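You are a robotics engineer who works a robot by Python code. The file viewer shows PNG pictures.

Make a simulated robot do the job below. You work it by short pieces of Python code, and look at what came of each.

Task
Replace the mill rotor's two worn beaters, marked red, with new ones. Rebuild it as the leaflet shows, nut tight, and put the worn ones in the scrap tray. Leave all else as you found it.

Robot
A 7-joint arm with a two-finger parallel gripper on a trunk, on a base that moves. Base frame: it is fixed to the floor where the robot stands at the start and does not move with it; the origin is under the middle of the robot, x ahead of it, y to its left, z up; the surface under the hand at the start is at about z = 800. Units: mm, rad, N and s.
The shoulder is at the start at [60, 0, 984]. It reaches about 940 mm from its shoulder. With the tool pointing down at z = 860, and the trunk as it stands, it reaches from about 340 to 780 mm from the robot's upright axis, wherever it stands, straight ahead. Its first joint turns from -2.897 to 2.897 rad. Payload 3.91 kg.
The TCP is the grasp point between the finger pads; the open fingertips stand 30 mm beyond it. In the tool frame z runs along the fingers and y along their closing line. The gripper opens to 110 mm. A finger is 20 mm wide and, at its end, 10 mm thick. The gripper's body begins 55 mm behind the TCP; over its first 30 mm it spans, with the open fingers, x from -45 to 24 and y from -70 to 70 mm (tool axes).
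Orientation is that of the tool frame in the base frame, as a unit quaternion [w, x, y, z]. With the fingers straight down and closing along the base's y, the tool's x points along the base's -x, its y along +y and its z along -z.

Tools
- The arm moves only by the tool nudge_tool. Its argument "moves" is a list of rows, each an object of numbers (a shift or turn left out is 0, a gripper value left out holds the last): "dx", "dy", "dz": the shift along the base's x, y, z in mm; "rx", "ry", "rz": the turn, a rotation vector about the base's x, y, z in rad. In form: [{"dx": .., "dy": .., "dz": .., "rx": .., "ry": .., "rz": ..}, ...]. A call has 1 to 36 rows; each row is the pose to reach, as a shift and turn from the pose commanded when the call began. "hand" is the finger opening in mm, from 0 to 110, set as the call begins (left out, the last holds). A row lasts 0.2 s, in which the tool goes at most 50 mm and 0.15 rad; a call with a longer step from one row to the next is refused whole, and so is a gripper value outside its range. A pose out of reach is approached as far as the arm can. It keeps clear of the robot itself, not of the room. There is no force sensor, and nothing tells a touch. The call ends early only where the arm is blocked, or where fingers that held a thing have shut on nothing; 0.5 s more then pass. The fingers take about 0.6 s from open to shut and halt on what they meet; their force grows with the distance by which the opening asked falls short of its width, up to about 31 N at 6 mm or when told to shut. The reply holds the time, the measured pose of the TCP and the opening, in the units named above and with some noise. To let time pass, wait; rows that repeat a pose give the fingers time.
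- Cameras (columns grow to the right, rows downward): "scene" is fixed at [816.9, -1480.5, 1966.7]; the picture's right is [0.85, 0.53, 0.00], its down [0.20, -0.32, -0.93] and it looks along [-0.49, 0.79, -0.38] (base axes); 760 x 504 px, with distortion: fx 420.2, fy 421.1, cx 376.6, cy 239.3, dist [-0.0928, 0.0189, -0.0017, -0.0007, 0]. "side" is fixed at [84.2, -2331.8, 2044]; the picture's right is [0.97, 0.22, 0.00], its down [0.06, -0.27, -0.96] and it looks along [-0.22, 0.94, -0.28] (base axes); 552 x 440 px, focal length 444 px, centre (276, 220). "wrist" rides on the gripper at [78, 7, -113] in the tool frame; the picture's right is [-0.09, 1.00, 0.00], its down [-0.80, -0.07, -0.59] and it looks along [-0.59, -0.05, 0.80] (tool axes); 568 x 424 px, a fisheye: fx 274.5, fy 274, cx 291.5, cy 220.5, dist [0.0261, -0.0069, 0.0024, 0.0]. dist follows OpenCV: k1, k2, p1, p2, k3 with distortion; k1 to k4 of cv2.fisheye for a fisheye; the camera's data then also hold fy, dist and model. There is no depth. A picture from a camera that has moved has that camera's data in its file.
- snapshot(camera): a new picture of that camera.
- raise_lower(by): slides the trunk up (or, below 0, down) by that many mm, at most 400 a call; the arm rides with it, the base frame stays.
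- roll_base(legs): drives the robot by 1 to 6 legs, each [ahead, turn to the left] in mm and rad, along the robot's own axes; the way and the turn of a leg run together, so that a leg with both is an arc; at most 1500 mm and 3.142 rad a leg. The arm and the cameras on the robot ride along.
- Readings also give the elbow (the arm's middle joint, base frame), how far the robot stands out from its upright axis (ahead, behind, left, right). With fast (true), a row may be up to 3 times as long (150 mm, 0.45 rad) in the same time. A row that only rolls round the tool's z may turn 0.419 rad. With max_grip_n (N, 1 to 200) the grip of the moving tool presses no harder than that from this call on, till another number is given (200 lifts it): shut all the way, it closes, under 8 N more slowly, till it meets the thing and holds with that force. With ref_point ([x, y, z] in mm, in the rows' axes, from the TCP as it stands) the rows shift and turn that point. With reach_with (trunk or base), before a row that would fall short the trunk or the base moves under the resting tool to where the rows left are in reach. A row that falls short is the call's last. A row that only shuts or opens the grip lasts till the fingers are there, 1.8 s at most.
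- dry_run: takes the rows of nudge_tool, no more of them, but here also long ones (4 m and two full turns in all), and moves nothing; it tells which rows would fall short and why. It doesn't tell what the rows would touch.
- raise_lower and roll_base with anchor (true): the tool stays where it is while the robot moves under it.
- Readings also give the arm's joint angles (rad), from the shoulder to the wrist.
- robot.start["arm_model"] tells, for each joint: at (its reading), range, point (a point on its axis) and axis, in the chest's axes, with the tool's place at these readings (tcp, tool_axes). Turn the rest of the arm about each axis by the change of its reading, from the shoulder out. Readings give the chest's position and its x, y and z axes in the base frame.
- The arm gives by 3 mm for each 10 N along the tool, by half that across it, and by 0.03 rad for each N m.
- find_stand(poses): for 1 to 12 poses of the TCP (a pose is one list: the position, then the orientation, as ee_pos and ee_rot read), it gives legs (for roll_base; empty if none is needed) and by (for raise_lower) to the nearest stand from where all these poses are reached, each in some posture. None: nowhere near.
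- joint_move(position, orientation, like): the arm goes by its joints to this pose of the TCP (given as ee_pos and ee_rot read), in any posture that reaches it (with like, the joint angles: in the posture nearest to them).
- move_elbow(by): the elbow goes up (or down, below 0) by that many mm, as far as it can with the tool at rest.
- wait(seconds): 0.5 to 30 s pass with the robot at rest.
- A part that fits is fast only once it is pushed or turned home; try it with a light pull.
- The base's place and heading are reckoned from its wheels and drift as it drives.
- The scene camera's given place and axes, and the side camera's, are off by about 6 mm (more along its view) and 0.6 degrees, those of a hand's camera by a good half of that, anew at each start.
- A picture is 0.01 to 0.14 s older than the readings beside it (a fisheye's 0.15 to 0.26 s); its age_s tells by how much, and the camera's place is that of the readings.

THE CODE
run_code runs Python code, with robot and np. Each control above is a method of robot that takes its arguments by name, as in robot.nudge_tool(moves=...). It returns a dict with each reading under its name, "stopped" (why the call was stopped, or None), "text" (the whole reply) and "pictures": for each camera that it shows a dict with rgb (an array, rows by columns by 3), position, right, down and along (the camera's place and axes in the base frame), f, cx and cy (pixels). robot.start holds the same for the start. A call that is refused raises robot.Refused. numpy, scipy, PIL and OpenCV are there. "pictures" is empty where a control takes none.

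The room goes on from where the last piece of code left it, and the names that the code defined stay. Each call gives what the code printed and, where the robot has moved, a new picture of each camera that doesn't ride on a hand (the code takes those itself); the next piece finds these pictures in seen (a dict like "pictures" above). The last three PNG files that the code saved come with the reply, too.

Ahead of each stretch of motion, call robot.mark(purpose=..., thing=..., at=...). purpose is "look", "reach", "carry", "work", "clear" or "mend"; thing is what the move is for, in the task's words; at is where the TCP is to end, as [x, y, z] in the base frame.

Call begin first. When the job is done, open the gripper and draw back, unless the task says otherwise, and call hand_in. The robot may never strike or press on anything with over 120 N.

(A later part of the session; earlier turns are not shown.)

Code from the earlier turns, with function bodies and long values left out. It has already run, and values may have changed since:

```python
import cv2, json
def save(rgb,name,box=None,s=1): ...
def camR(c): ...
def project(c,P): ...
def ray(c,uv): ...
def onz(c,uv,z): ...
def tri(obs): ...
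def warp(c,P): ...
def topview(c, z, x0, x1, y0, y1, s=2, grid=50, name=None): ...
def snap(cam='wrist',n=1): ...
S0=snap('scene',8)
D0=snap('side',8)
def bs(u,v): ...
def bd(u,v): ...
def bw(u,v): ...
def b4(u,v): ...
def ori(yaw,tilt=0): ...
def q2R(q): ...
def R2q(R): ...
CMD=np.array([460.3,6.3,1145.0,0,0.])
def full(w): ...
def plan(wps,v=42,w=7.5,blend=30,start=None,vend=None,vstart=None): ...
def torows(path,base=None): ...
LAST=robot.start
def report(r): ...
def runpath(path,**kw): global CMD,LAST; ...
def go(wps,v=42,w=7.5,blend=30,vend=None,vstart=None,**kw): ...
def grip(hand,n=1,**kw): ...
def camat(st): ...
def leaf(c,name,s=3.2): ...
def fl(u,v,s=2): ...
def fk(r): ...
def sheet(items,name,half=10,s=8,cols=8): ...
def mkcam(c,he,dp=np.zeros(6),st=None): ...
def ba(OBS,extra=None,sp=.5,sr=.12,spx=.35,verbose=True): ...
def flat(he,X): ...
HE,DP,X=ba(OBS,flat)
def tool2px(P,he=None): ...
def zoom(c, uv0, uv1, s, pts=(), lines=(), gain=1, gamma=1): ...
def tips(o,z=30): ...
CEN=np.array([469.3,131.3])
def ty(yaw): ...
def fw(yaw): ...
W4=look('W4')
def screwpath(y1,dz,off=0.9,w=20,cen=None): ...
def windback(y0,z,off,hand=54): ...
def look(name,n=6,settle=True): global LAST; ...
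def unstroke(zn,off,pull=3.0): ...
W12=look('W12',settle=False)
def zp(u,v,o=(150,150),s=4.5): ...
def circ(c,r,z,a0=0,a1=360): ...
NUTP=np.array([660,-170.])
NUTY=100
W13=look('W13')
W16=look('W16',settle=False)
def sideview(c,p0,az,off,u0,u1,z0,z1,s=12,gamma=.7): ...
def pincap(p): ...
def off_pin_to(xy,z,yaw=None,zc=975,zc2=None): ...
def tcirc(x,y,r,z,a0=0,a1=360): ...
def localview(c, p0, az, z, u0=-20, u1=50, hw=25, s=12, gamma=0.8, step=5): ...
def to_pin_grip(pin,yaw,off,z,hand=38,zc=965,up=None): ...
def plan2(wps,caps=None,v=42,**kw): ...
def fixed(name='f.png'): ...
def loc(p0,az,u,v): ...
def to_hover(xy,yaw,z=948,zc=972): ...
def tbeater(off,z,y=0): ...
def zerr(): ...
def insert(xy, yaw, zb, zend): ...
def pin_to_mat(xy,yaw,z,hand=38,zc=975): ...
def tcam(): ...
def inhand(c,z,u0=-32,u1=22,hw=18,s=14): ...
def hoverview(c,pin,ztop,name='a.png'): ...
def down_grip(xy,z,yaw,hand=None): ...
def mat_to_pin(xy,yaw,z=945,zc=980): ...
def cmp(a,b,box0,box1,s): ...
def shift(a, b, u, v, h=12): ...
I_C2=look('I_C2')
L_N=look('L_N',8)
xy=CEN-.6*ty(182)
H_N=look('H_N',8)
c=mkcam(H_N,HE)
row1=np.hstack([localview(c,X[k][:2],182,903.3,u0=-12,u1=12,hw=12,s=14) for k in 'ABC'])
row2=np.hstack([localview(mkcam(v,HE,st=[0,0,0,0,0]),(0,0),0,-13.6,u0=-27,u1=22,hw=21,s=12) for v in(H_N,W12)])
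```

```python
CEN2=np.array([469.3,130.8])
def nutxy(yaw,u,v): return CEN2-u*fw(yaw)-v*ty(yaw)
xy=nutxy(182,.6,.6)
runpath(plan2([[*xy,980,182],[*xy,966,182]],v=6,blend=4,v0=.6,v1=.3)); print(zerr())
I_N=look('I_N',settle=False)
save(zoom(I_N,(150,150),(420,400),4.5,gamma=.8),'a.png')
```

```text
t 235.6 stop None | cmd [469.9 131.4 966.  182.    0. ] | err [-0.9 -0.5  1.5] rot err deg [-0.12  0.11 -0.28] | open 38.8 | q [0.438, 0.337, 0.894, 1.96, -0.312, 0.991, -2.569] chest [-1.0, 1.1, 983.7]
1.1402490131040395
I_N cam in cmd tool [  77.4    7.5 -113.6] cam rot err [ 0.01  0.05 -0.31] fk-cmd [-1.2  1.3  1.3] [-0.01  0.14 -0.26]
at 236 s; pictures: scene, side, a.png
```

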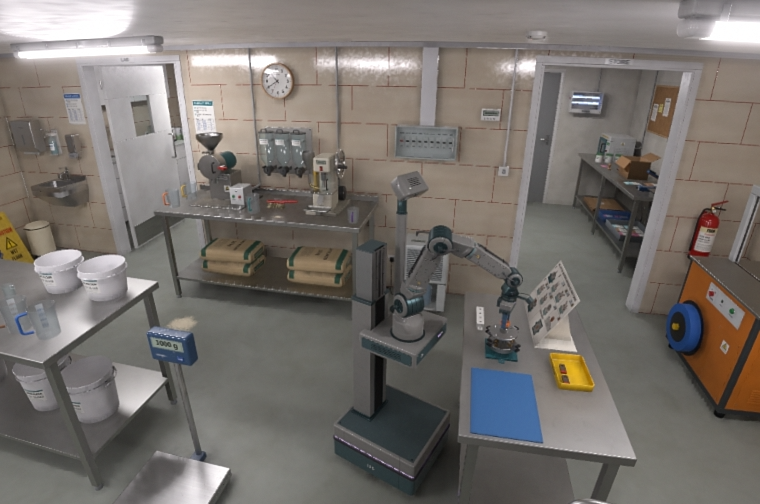

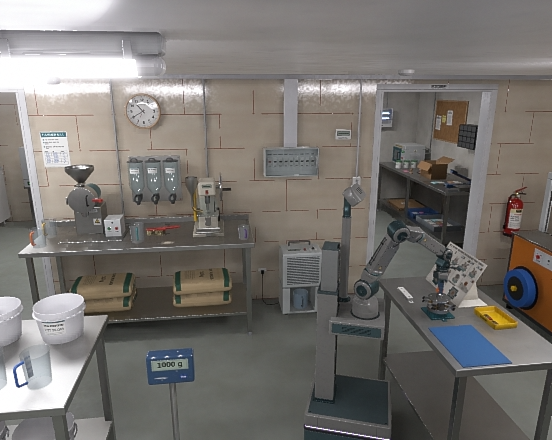

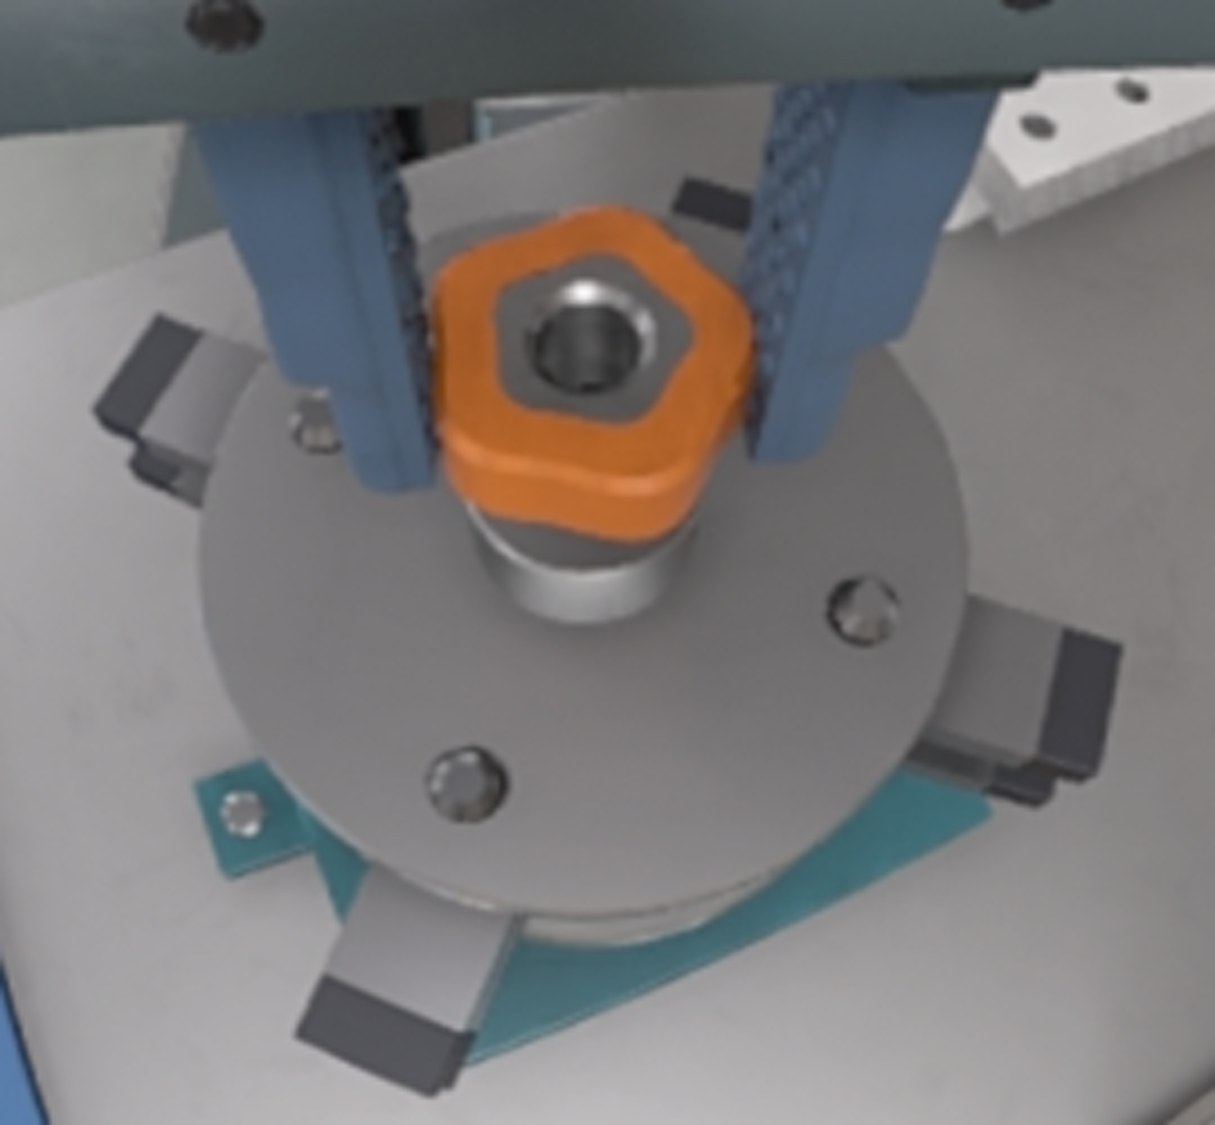

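```python
def screw2(y1,z1,u,v,w=20,vend=None):
    p=plan([[CMD[0],CMD[1],z1,y1]],w=w,vend=vend)
    for row in p: row[:2]=nutxy(row[3],u,v)
    return p
robot.mark(purpose='work',thing='nut',at=[469.3,130.8,960])
runpath(screw2(-142,963.3,.6,.6,w=18)); print(zerr())
runpath([full([CMD[0],CMD[1],967,-142]),full([CMD[0],CMD[1],969,-142])]); print(zerr())
S1=look('S1')
save(zoom(S1,(150,150),(420,400),4.5,gamma=.8),'a.png')
```

```text
t 240.2 stop None | cmd [ 469.4  131.6  963.3 -142.     0. ] | err [ 0.5 -0.4  3.6] rot err deg [-0.04  0.11 -0.19] | open 38.8 | q [-0.372, 0.234, -0.072, 1.963, 0.019, 0.948, 2.775] chest [-1.1, 1.0, 983.7]
2.6309470089142906
t 240.7 stop None | cmd [ 469.4  131.6  969.  -142.     0. ] | err [ 0.5 -0.4 -2.1] rot err deg [-0.18  0.18 -0.19] | open 38.8 | q [-0.372, 0.232, -0.072, 1.963, 0.019, 0.949, 2.773] chest [-0.4, 1.2, 983.4]
-2.9841417279726556
t 241.2 stop None | cmd [ 469.4  131.6  969.  -142.     0. ] | err [ 0.5 -0.4 -2.1] rot err deg [-0.18  0.18 -0.08] | open 38.8 | q [-0.372, 0.232, -0.07, 1.963, 0.017, 0.948, 2.772] chest [-0.4, 1.2, 983.6]
S1 cam in cmd tool [  79.1    7.2 -110. ] cam rot err [-0.06  0.09  0.05] fk-cmd [-0.2  0.6 -3.2] [-0.15  0.04  0.01]
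at 241 s; pictures: scene, side, a.png
```

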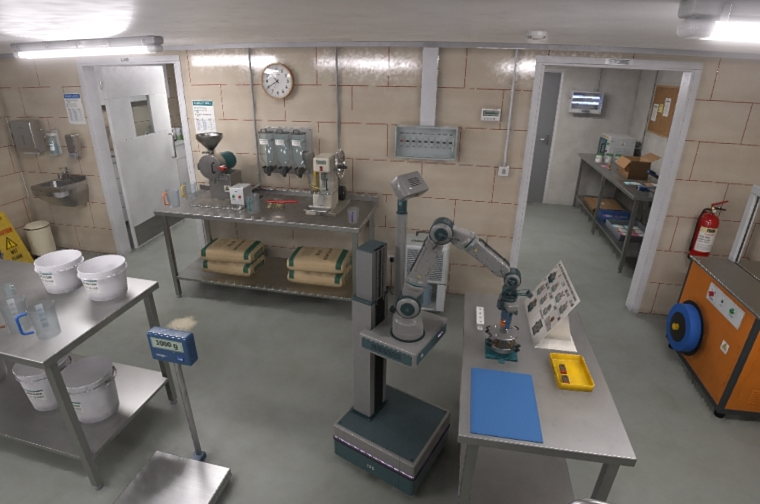

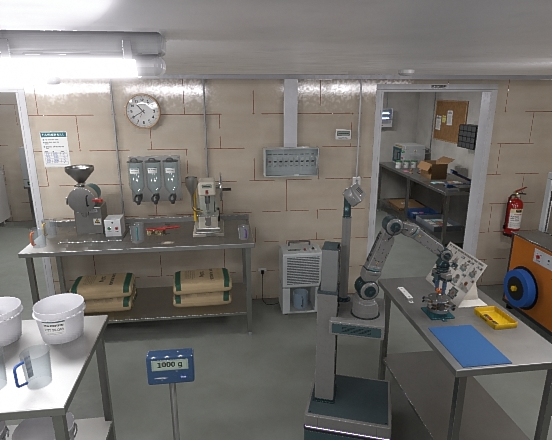

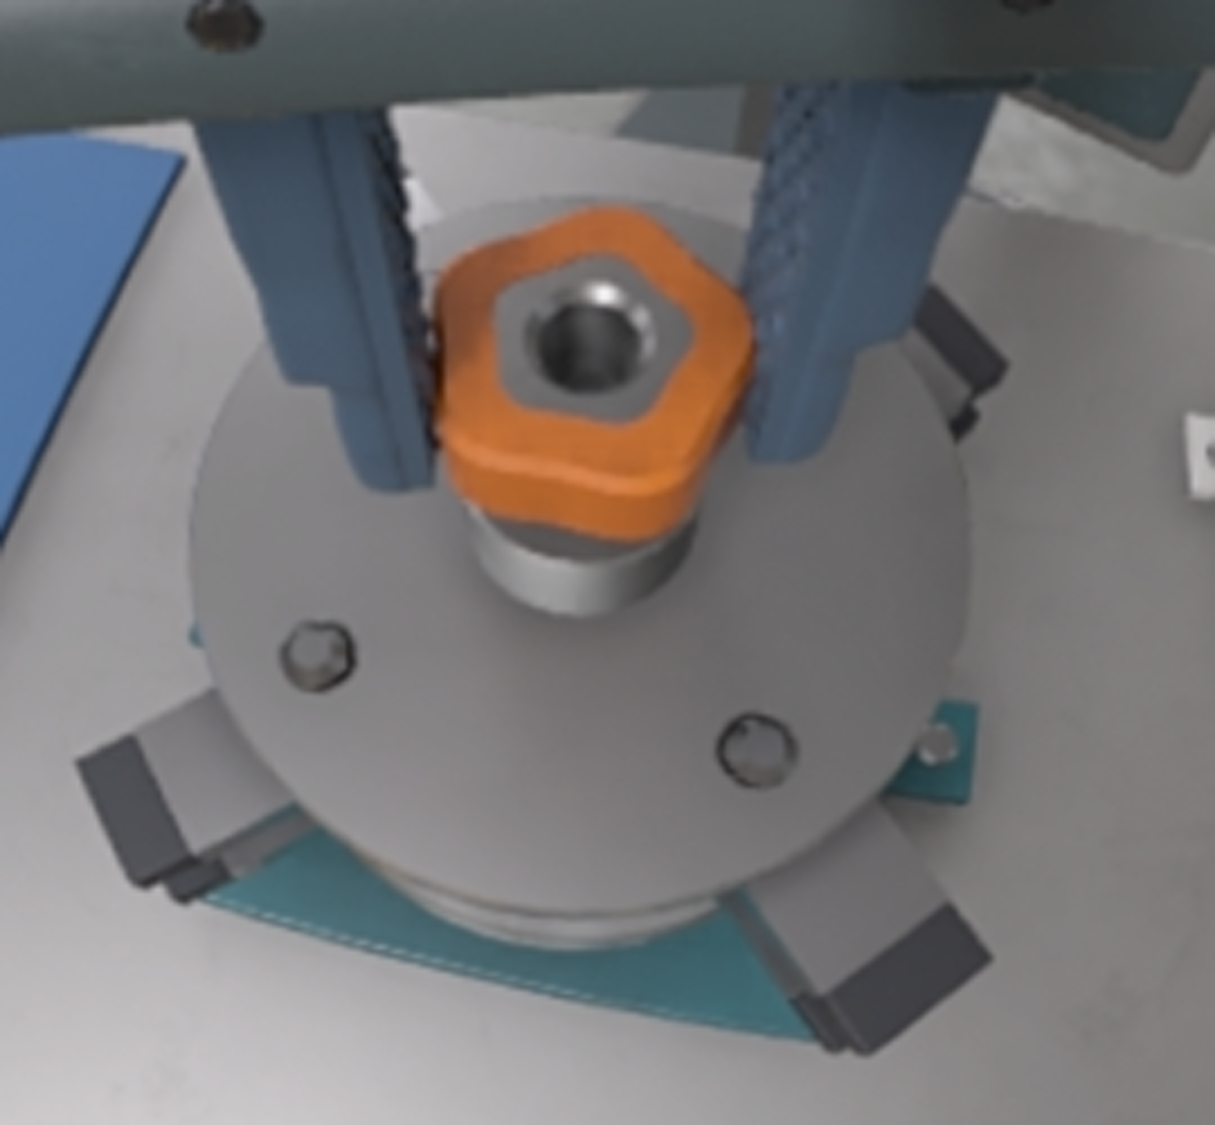

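```python
def rewind(zn,v,y0=182):
    st=np.array([CMD[0],CMD[1],zn,CMD[3],0])
    p=plan([[*nutxy(y0,0,v),zn,y0]],w=23,start=st)
    runpath([st]+list(p),hand=54); grip(0)
def yawerr(): return np.degrees((q2R(LAST['ee_rot'])*ori(CMD[3]).inv()).as_rotvec()[2])
rewind(966,-.6); runpath(screw2(-142,964.0,0,-.6,w=22)); print(zerr(),yawerr())
assert not LAST['stopped'] and abs(yawerr())<1
rewind(964.2,.6); runpath(screw2(-142,962.2,0,.6,w=22)); print(zerr(),yawerr())
S3=look('S3')
save(zoom(S3,(150,150),(420,400),4.5,gamma=.8),'a.png'); save(cmp(W4,S3,(150,150),(420,400),4.5),'b.png')
```

```text
t 245.2 stop None | cmd [469.3 130.2 966.  182.    0. ] | err [ 0.7 -1.6 -1. ] rot err deg [-0.23  0.11  0.18] | open 54.4 | q [0.435, 0.335, 0.885, 1.963, -0.314, 0.986, -2.58] chest [-0.7, 1.0, 983.7]
t 246.1 stop None | cmd [469.3 130.2 966.  182.    0. ] | err [-0.1  0.8  0.8] rot err deg [-0.12  0.11  0.18] | open 39.1 | q [0.435, 0.335, 0.887, 1.963, -0.312, 0.986, -2.58] chest [-0.8, 1.4, 983.7]
t 249.9 stop None | cmd [ 469.7  130.3  964.  -142.     0. ] | err [0.2 0.9 1. ] rot err deg [-0.11 -0.04 -0.19] | open 39.1 | q [-0.379, 0.234, -0.079, 1.965, 0.021, 0.942, 2.775] chest [-1.0, 1.3, 983.7]
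0.65508871384759 -0.1878779429342517
t 254.4 stop None | cmd [469.3 131.4 964.2 182.    0. ] | err [ 0.5 -1.2  0. ] rot err deg [-0.23 -0.    0.06] | open 54.1 | q [0.429, 0.337, 0.881, 1.965, -0.314, 0.984, -2.573] chest [-0.9, 1.0, 983.5]
t 255.3 stop None | cmd [469.3 131.4 964.2 182.    0. ] | err [-0.3 -1.2  0. ] rot err deg [-0.23 -0.    0.06] | open 39.2 | q [0.428, 0.339, 0.881, 1.963, -0.316, 0.984, -2.571] chest [-0.9, 1.1, 983.5]
t 259.1 stop None | cmd [ 468.9  131.3  962.2 -142.     0. ] | err [ 0.1  0.3 -0.1] rot err deg [-0.22 -0.07  0.07] | open 39.2 | q [-0.386, 0.236, -0.084, 1.969, 0.019, 0.937, 2.77] chest [-0.7, 1.2, 983.5]
-0.20257691325537053 0.06615952423479342
t 259.6 stop None | cmd [ 468.9  131.3  962.2 -142.     0. ] | err [ 0.1  0.3 -0.1] rot err deg [-0.22 -0.07 -0.08] | open 39.2 | q [-0.386, 0.236, -0.084, 1.969, 0.019, 0.937, 2.77] chest [-0.7, 1.3, 983.5]
S3 cam in cmd tool [  79.6    6.4 -114. ] cam rot err [-0.07 -0.09  0.08] fk-cmd [-0.2  1.3  0.2] [-0.24 -0.09  0.06]
at 260 s; pictures: scene, side, a.png, b.png
```

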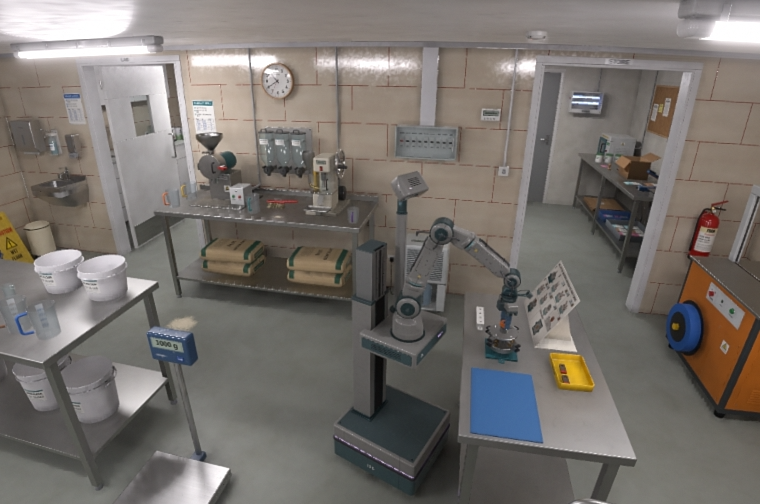

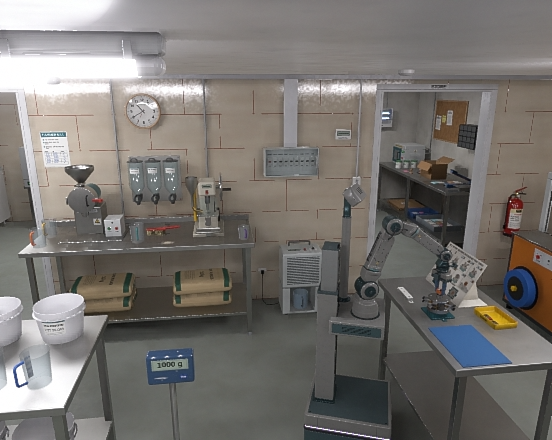

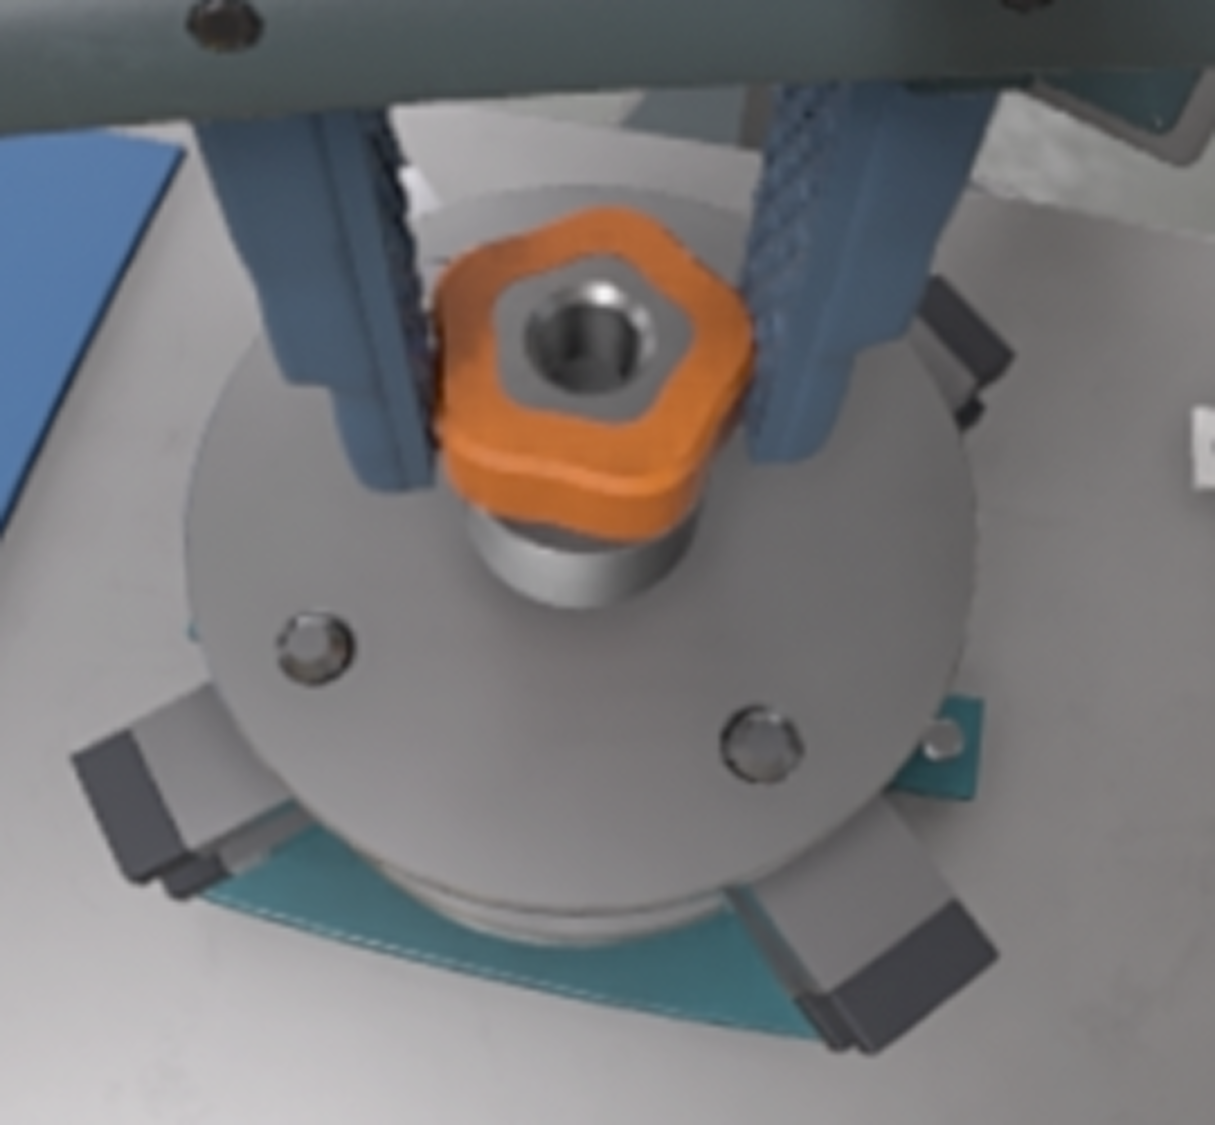

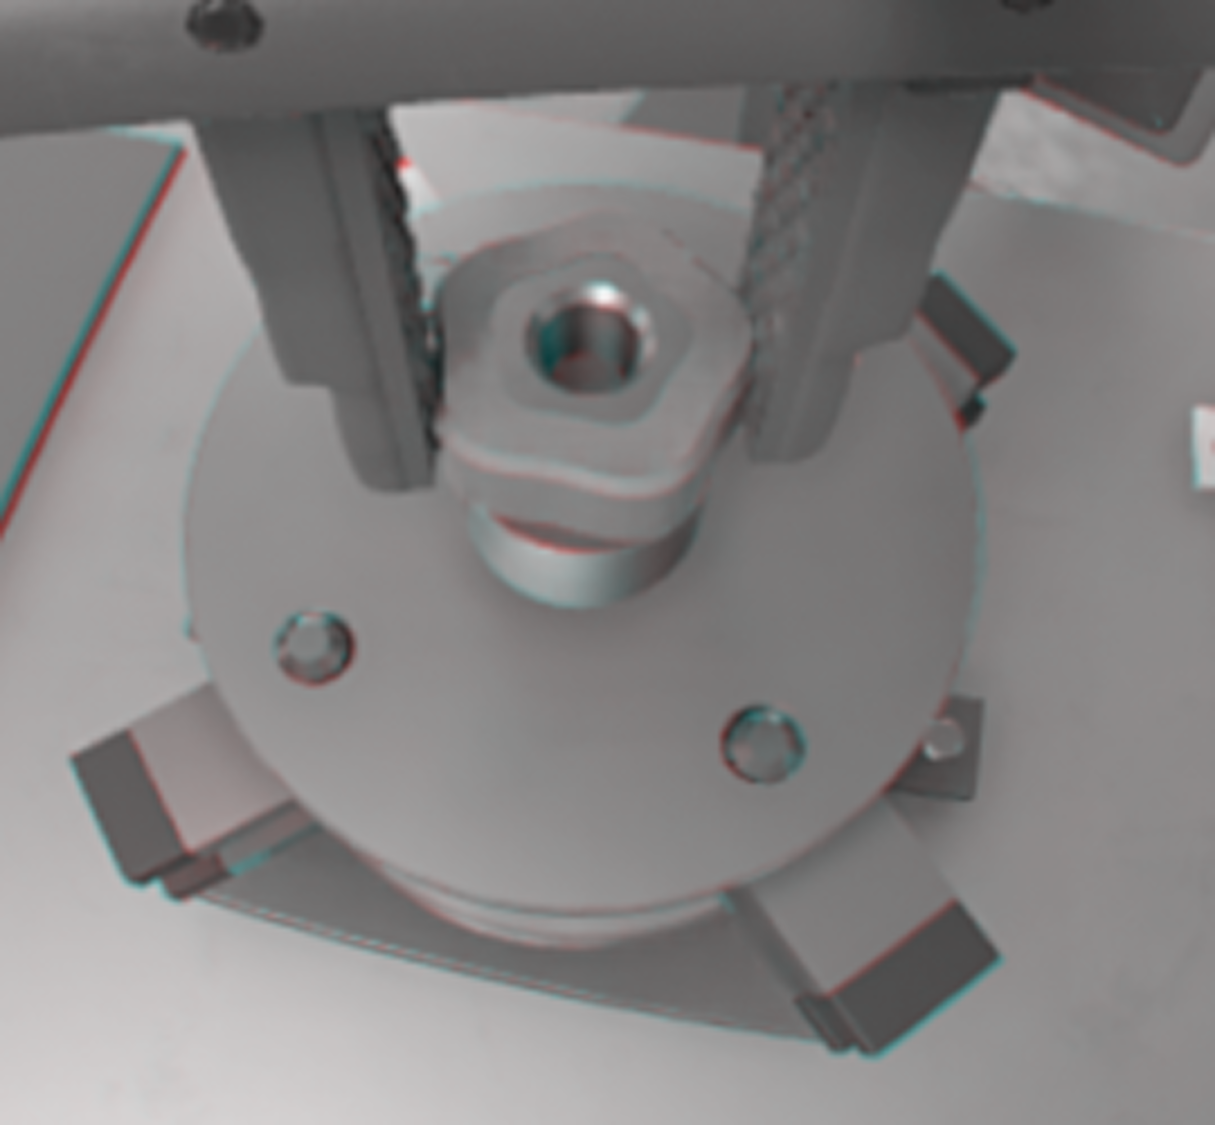

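```python
rewind(962.4,-.6); runpath(screw2(-142,960.5,0,-.6,w=22)); print(zerr(),yawerr())
assert not LAST['stopped'] and abs(yawerr())<.8 and LAST['opening']<39.6
rewind(960.7,.6,y0=110); runpath(screw2(-10,960.0,0,.6,w=16)); print(zerr(),yawerr())
S5=look('S5',settle=False)
save(zoom(S5,(150,150),(420,400),4.5,gamma=.8),'a.png')
```

```text
t 263.9 stop None | cmd [469.3 130.2 962.4 182.    0. ] | err [ 0.3 -0.5 -0.4] rot err deg [-0.12  0.11  0.18] | open 54.3 | q [0.431, 0.339, 0.88, 1.972, -0.316, 0.972, -2.576] chest [1.4, -0.5, 984.1]
t 264.9 stop None | cmd [469.3 130.2 962.4 182.    0. ] | err [0.2 0.8 0. ] rot err deg [ 0.12 -0.11 -0.05] | open 39.2 | q [0.429, 0.339, 0.88, 1.972, -0.314, 0.97, -2.574] chest [1.5, -0.2, 984.1]
t 268.7 stop None | cmd [ 469.7  130.3  960.5 -142.     0. ] | err [-0.3  1.3 -0.3] rot err deg [ 0.15 -0.07 -0.19] | open 39.2 | q [-0.393, 0.239, -0.098, 1.972, 0.031, 0.93, 2.761] chest [1.2, -0.1, 984.1]
-0.09754879501201685 -0.18787788030158079
t 272.4 stop None | cmd [469.9 131.  960.7 110.    0. ] | err [ 0.4 -0.6  0.2] rot err deg [-0.16 -0.03  0.2 ] | open 54.0 | q [0.227, 0.286, 0.627, 1.969, -0.209, 0.951, -1.419] chest [0.1, 0.1, 983.6]
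t 273.1 stop None | cmd [469.9 131.  960.7 110.    0. ] | err [-0.1 -1.1  0.3] rot err deg [-0.25  0.04  0.2 ] | open 39.3 | q [0.227, 0.286, 0.627, 1.969, -0.208, 0.953, -1.419] chest [0.1, -0.2, 983.6]
t 275.4 stop None | cmd [469.2 130.2 960.  -10.    0. ] | err [-1.5  0.6 -0.5] rot err deg [ 0.24  0.09 -0.1 ] | open 39.3 | q [-0.077, 0.244, 0.264, 1.974, -0.072, 0.934, 0.553] chest [-0.0, 0.1, 983.6]
-0.17771116565495504 -0.09833277123862541
S5 cam in cmd tool [  79.7    8.6 -114.3] cam rot err [ 0.18  0.19 -0.08] fk-cmd [-0.7  0.4  0.6] [ 0.25  0.13 -0.12]
at 275 s; pictures: scene, side, a.png
```

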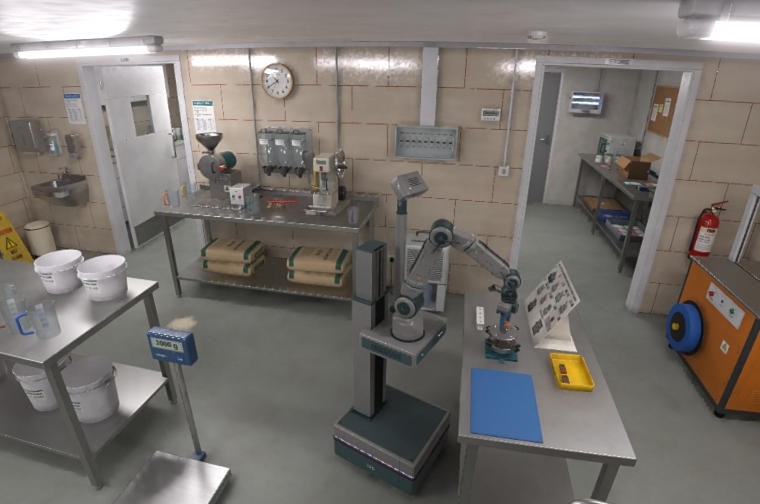

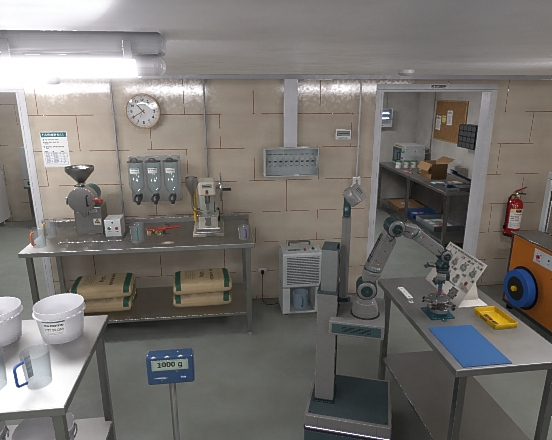

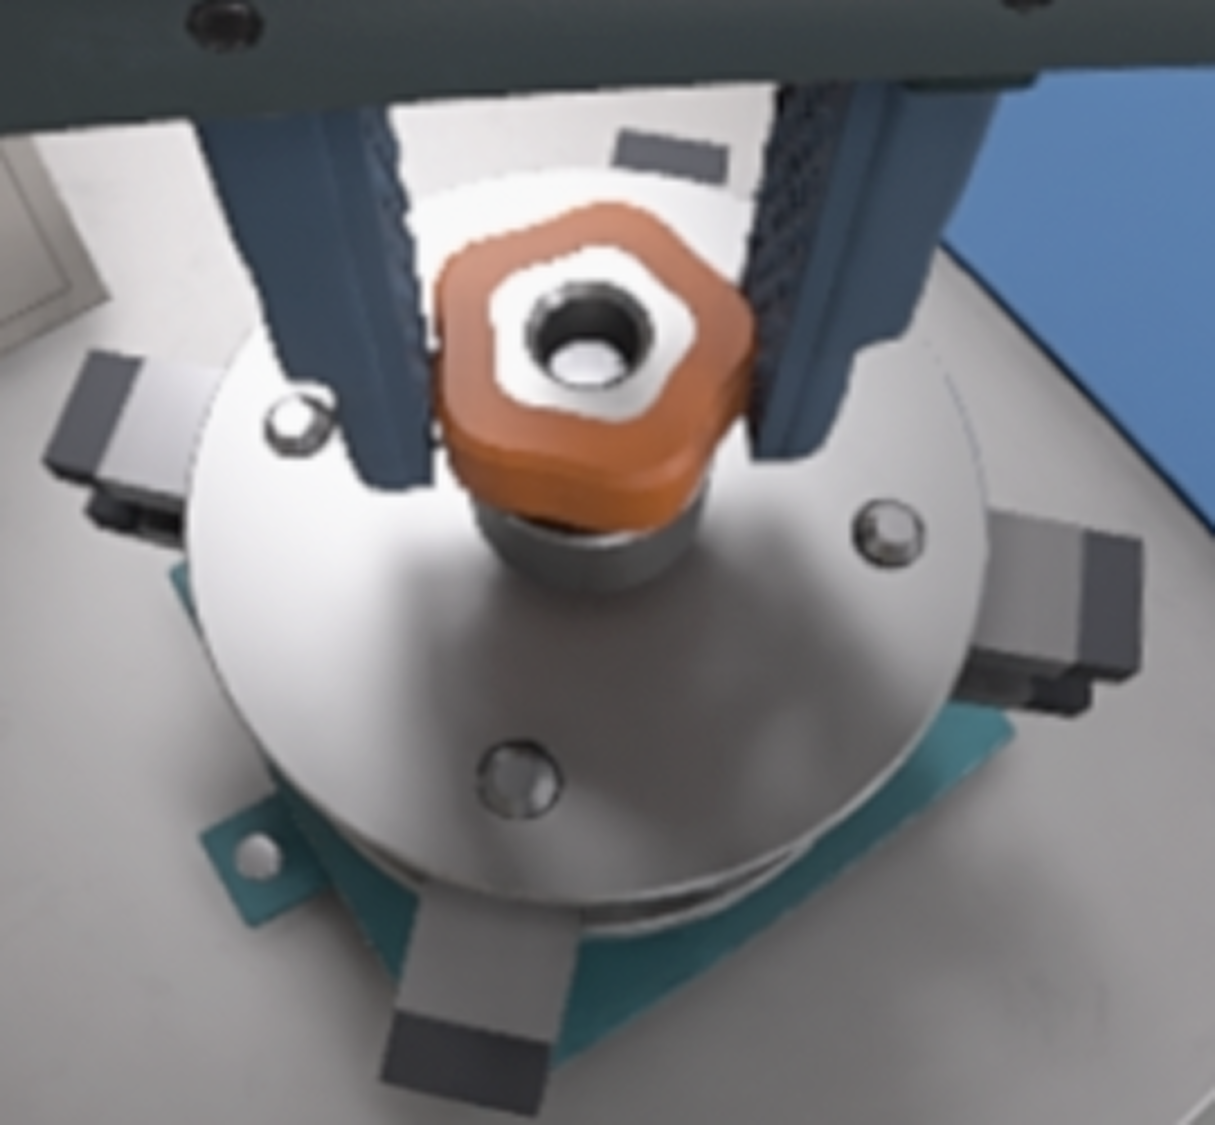

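```python
while CMD[3]>-125:
    runpath(screw2(CMD[3]-22,CMD[2]-.14,.6,.6,w=7,vend=.6)); print(zerr(),yawerr())
    if LAST['stopped'] or yawerr()>.7 or LAST['opening']>39.8: break
S6=look('S6')
save(zoom(S6,(150,150),(420,400),4.5,gamma=.8),'a.png')
```

```text
t 276.7 stop None | cmd [468.5 130.6 959.9 -32.    0. ] | err [-0.7  0.5 -0.5] rot err deg [0.25 0.05 0.2 ] | open 39.3 | q [-0.129, 0.241, 0.204, 1.976, -0.054, 0.929, 0.916] chest [-0.0, 0.1, 983.6]
-0.4092024945344974 0.2036254912768145
t 278.0 stop None | cmd [468.5 130.9 959.7 -54.    0. ] | err [-0.4  0.4 -0.3] rot err deg [ 0.26 -0.    1.54] | open 39.3 | q [-0.178, 0.237, 0.15, 1.976, -0.038, 0.927, 1.264] chest [0.4, 0.2, 983.6]
0.08030620390024978 1.5361175733637327
t 278.5 stop None | cmd [468.5 130.9 959.7 -54.    0. ] | err [-0.4  0.4 -0.3] rot err deg [ 0.2  -0.1   1.28] | open 38.9 | q [-0.18, 0.237, 0.148, 1.977, -0.038, 0.927, 1.267] chest [0.3, 0.2, 983.6]
S6 cam in cmd tool [  78.5    5.7 -113.7] cam rot err [0.23 0.05 1.3 ] fk-cmd [0.1 0.6 0.7] [ 0.28 -0.11  1.26]
at 278 s; pictures: scene, side, a.png
```

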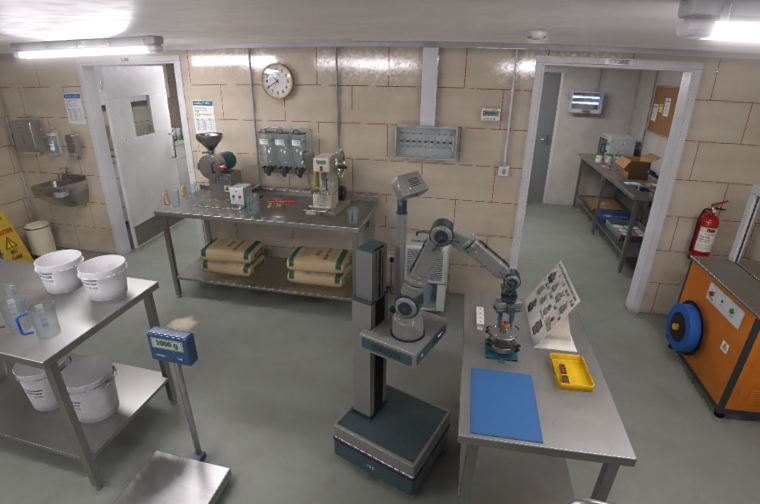

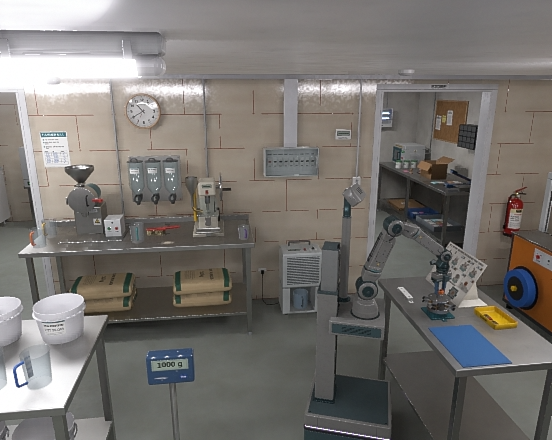

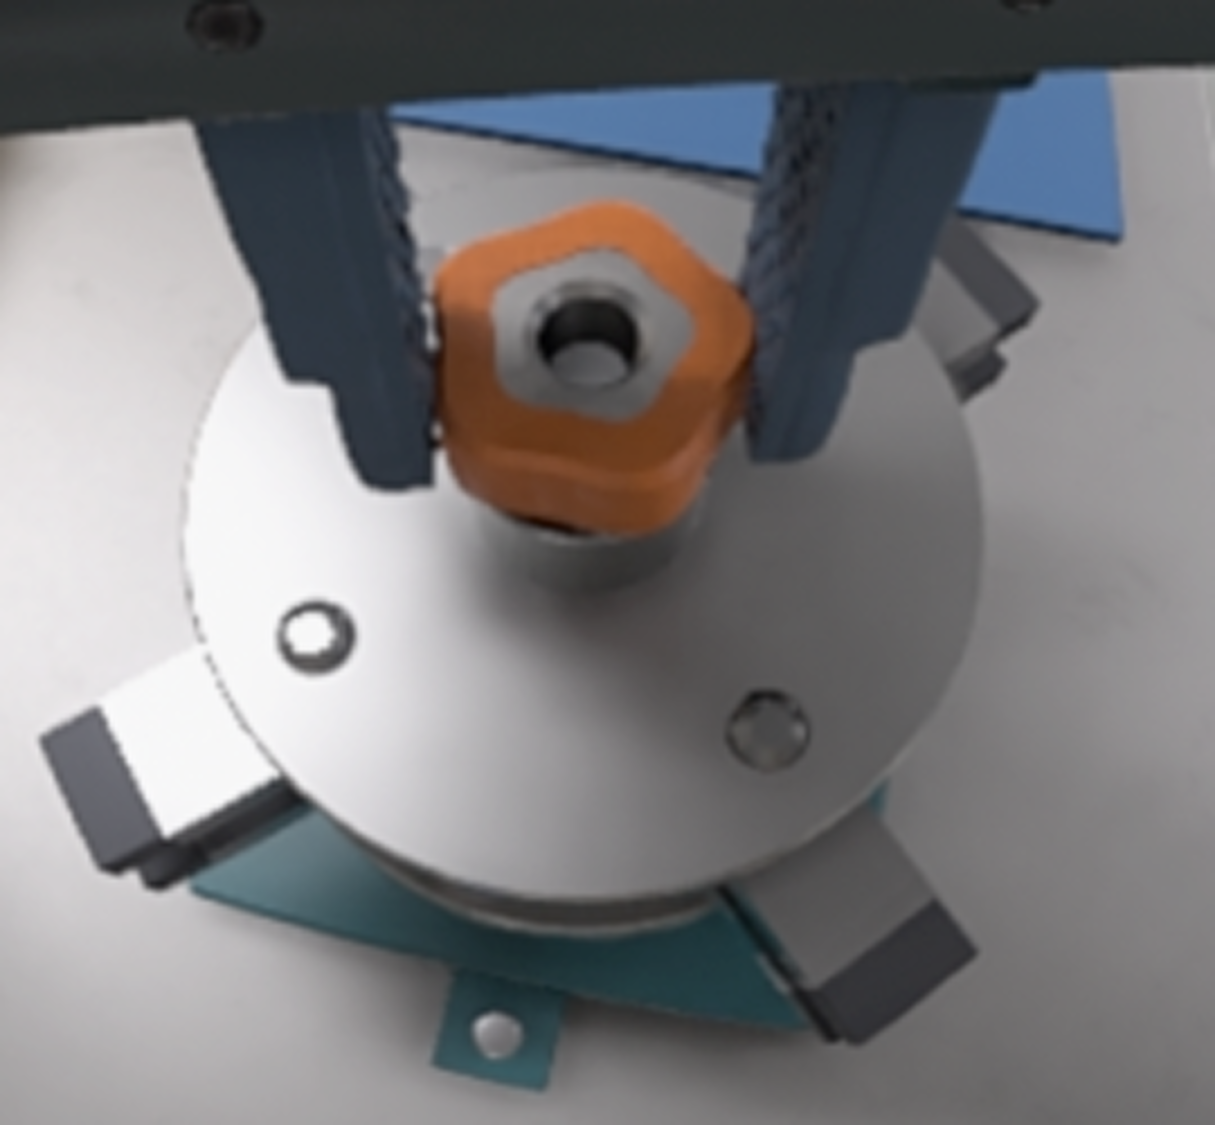

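```python
def nutangle(c):
    d=mkcam(c,HE,st=[0,0,0,0,0]); s=6; g=(np.arange(40*s)-20*s+.5)/s
    U,V=np.meshgrid(g,g,indexing='ij'); im=warp(d,np.stack([U+1,V+.6,np.full_like(U,-13.6)],-1)).astype(float)
    m=((im[...,0]-im[...,2])<0.25*im[...,0])&(np.hypot(U,V)<15.5)
    z=(U+1j*V)[m]; z=z-z.mean(); return np.degrees(np.angle((z**5).sum()))/5
print(nutangle(S3),nutangle(S6))
for i in range(2):
    runpath(screw2(CMD[3]-7,CMD[2]-.04,.6,.6,w=4,vend=.6))
    c=look('S7_%d'%i,settle=False); print('lag',yawerr(),'nut in hand',nutangle(c))
    if LAST['stopped'] or yawerr()>3 or abs(nutangle(c)-nutangle(S6))>3: break
save(zoom(c,(150,150),(420,400),4.5,gamma=.8),'a.png')
```

```text
-17.825557931034254 -18.116515836565554
t 279.3 stop None | cmd [468.5 131.  959.7 -61.    0. ] | err [0.2 0.6 0.4] rot err deg [0.16 0.04 2.18] | open 39.3 | q [-0.194, 0.237, 0.131, 1.976, -0.037, 0.927, 1.368] chest [0.3, 0.2, 983.6]
S7_0 cam in cmd tool [  79.4    3.6 -113.9] cam rot err [0.18 0.02 2.21] fk-cmd [ 0.8 -0.3  0.8] [ 0.11 -0.19  2.3 ]
lag 2.178359293553027 nut in hand -16.882674740514734
t 280.3 stop None | cmd [468.5 131.1 959.6 -68.    0. ] | err [ 0.7  0.3 -0.2] rot err deg [ 0.22 -0.29  1.26] | open 40.4 | q [-0.213, 0.236, 0.11, 1.977, -0.033, 0.925, 1.503] chest [0.4, 0.2, 983.6]
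S7_1 cam in cmd tool [  77.4    5.7 -113.8] cam rot err [ 0.04 -0.11  1.25] fk-cmd [ 0.9 -0.6  0.7] [ 0.04 -0.29  1.33]
lag 1.255591043861891 nut in hand -11.614517526139988
at 280 s; pictures: scene, side, a.png
```

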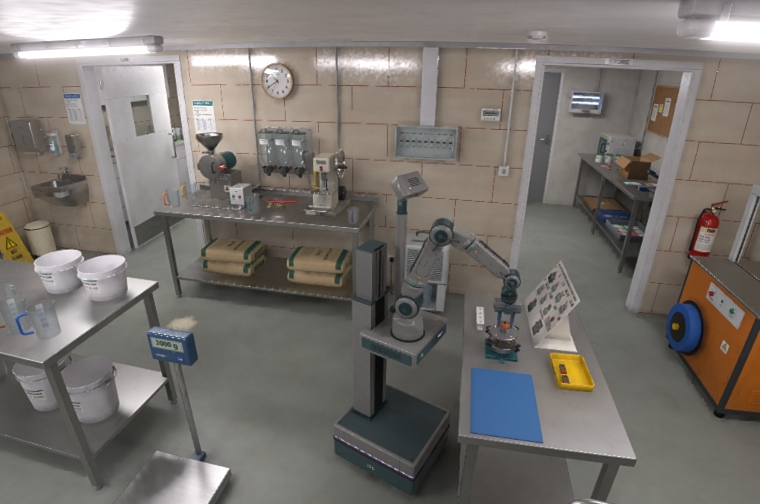

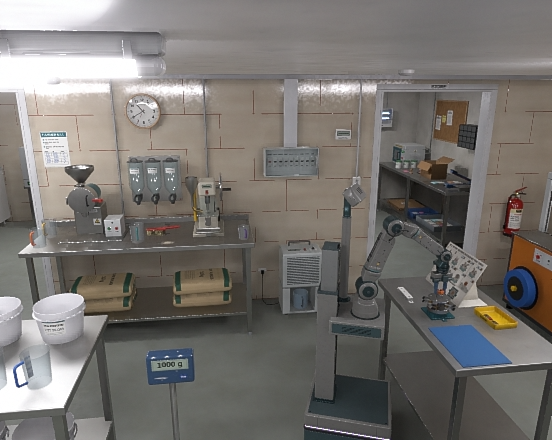

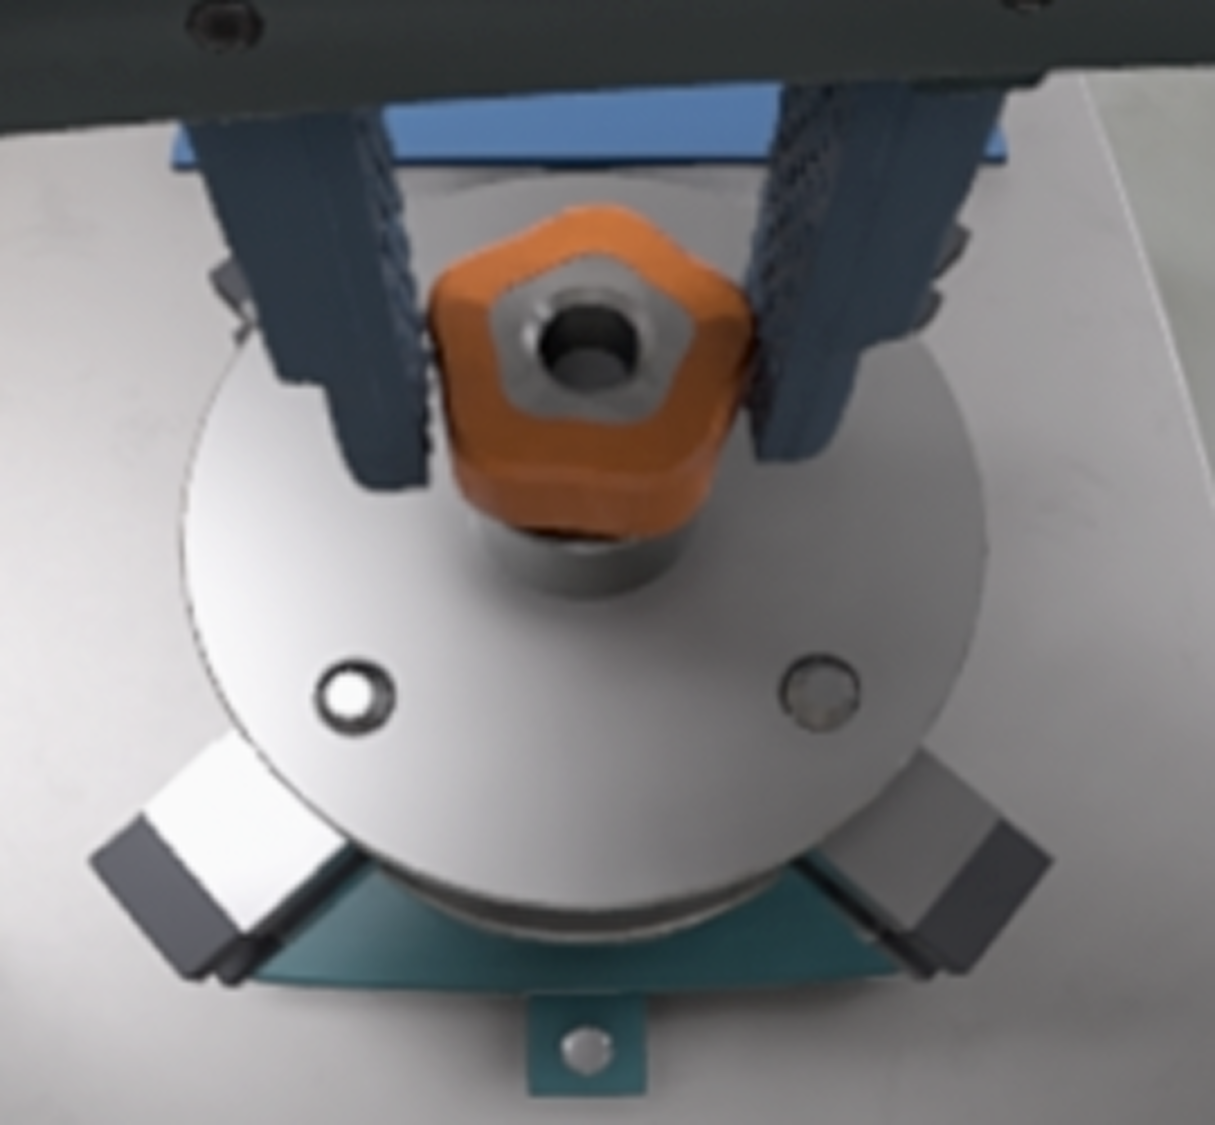

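```python
robot.mark(purpose='clear',thing='nut',at=[450,90,1120])
grip(70)
runpath(plan2([[CMD[0],CMD[1],1020,-68],[450,90,1120,-68]],blend=30))
F=look('F',8); c=mkcam(F,HE)
save(F['rgb'][::-1,::-1],'a.png',s=2)
S=snap('scene',8); D=snap('side',8)
up=lambda a,s:cv2.resize(a,None,fx=s,fy=s,interpolation=cv2.INTER_CUBIC)
save(np.hstack([up(S0['rgb'][250:450,460:600],5),up(S['rgb'][250:450,460:600],5)]),'b.png')
save(np.vstack([np.hstack([up(S0['rgb'][312:367,474:534],10),up(S['rgb'][312:367,474:534],10)]),np.hstack([up(D0['rgb'][280:328,410:470],10),up(D['rgb'][280:328,410:470],10)])]),'c.png')
```

```text
t 280.8 stop None | cmd [468.5 131.1 959.6 -68.    0. ] | err [-0.3 -0.4 -0.2] rot err deg [-0.03 -0.25 -0.08] | open 70.5 | q [-0.215, 0.236, 0.106, 1.979, -0.031, 0.923, 1.527] chest [0.3, -0.0, 983.6]
t 282.7 stop None | cmd [ 450.   90. 1120.  -68.    0.] | err [-0.2 -1.7 -0.4] rot err deg [ 0.06 -0.32 -0.24] | open 70.5 | q [-0.159, 0.03, 0.068, 1.754, -0.002, 1.353, 1.417] chest [0.2, -0.0, 983.6]
t 283.2 stop None | cmd [ 450.   90. 1120.  -68.    0.] | err [-0.2 -1.5 -0.6] rot err deg [ 0.06 -0.32 -0.24] | open 70.5 | q [-0.161, 0.03, 0.068, 1.754, -0.002, 1.353, 1.419] chest [0.2, -0.0, 983.6]
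F cam in cmd tool [  79.     6.2 -113.4] cam rot err [ 0.03 -0.13 -0.25] fk-cmd [0.1 0.2 0.3] [ 0.07 -0.26 -0.17]
at 283 s; pictures: scene, side, a.png, b.png, c.png
```

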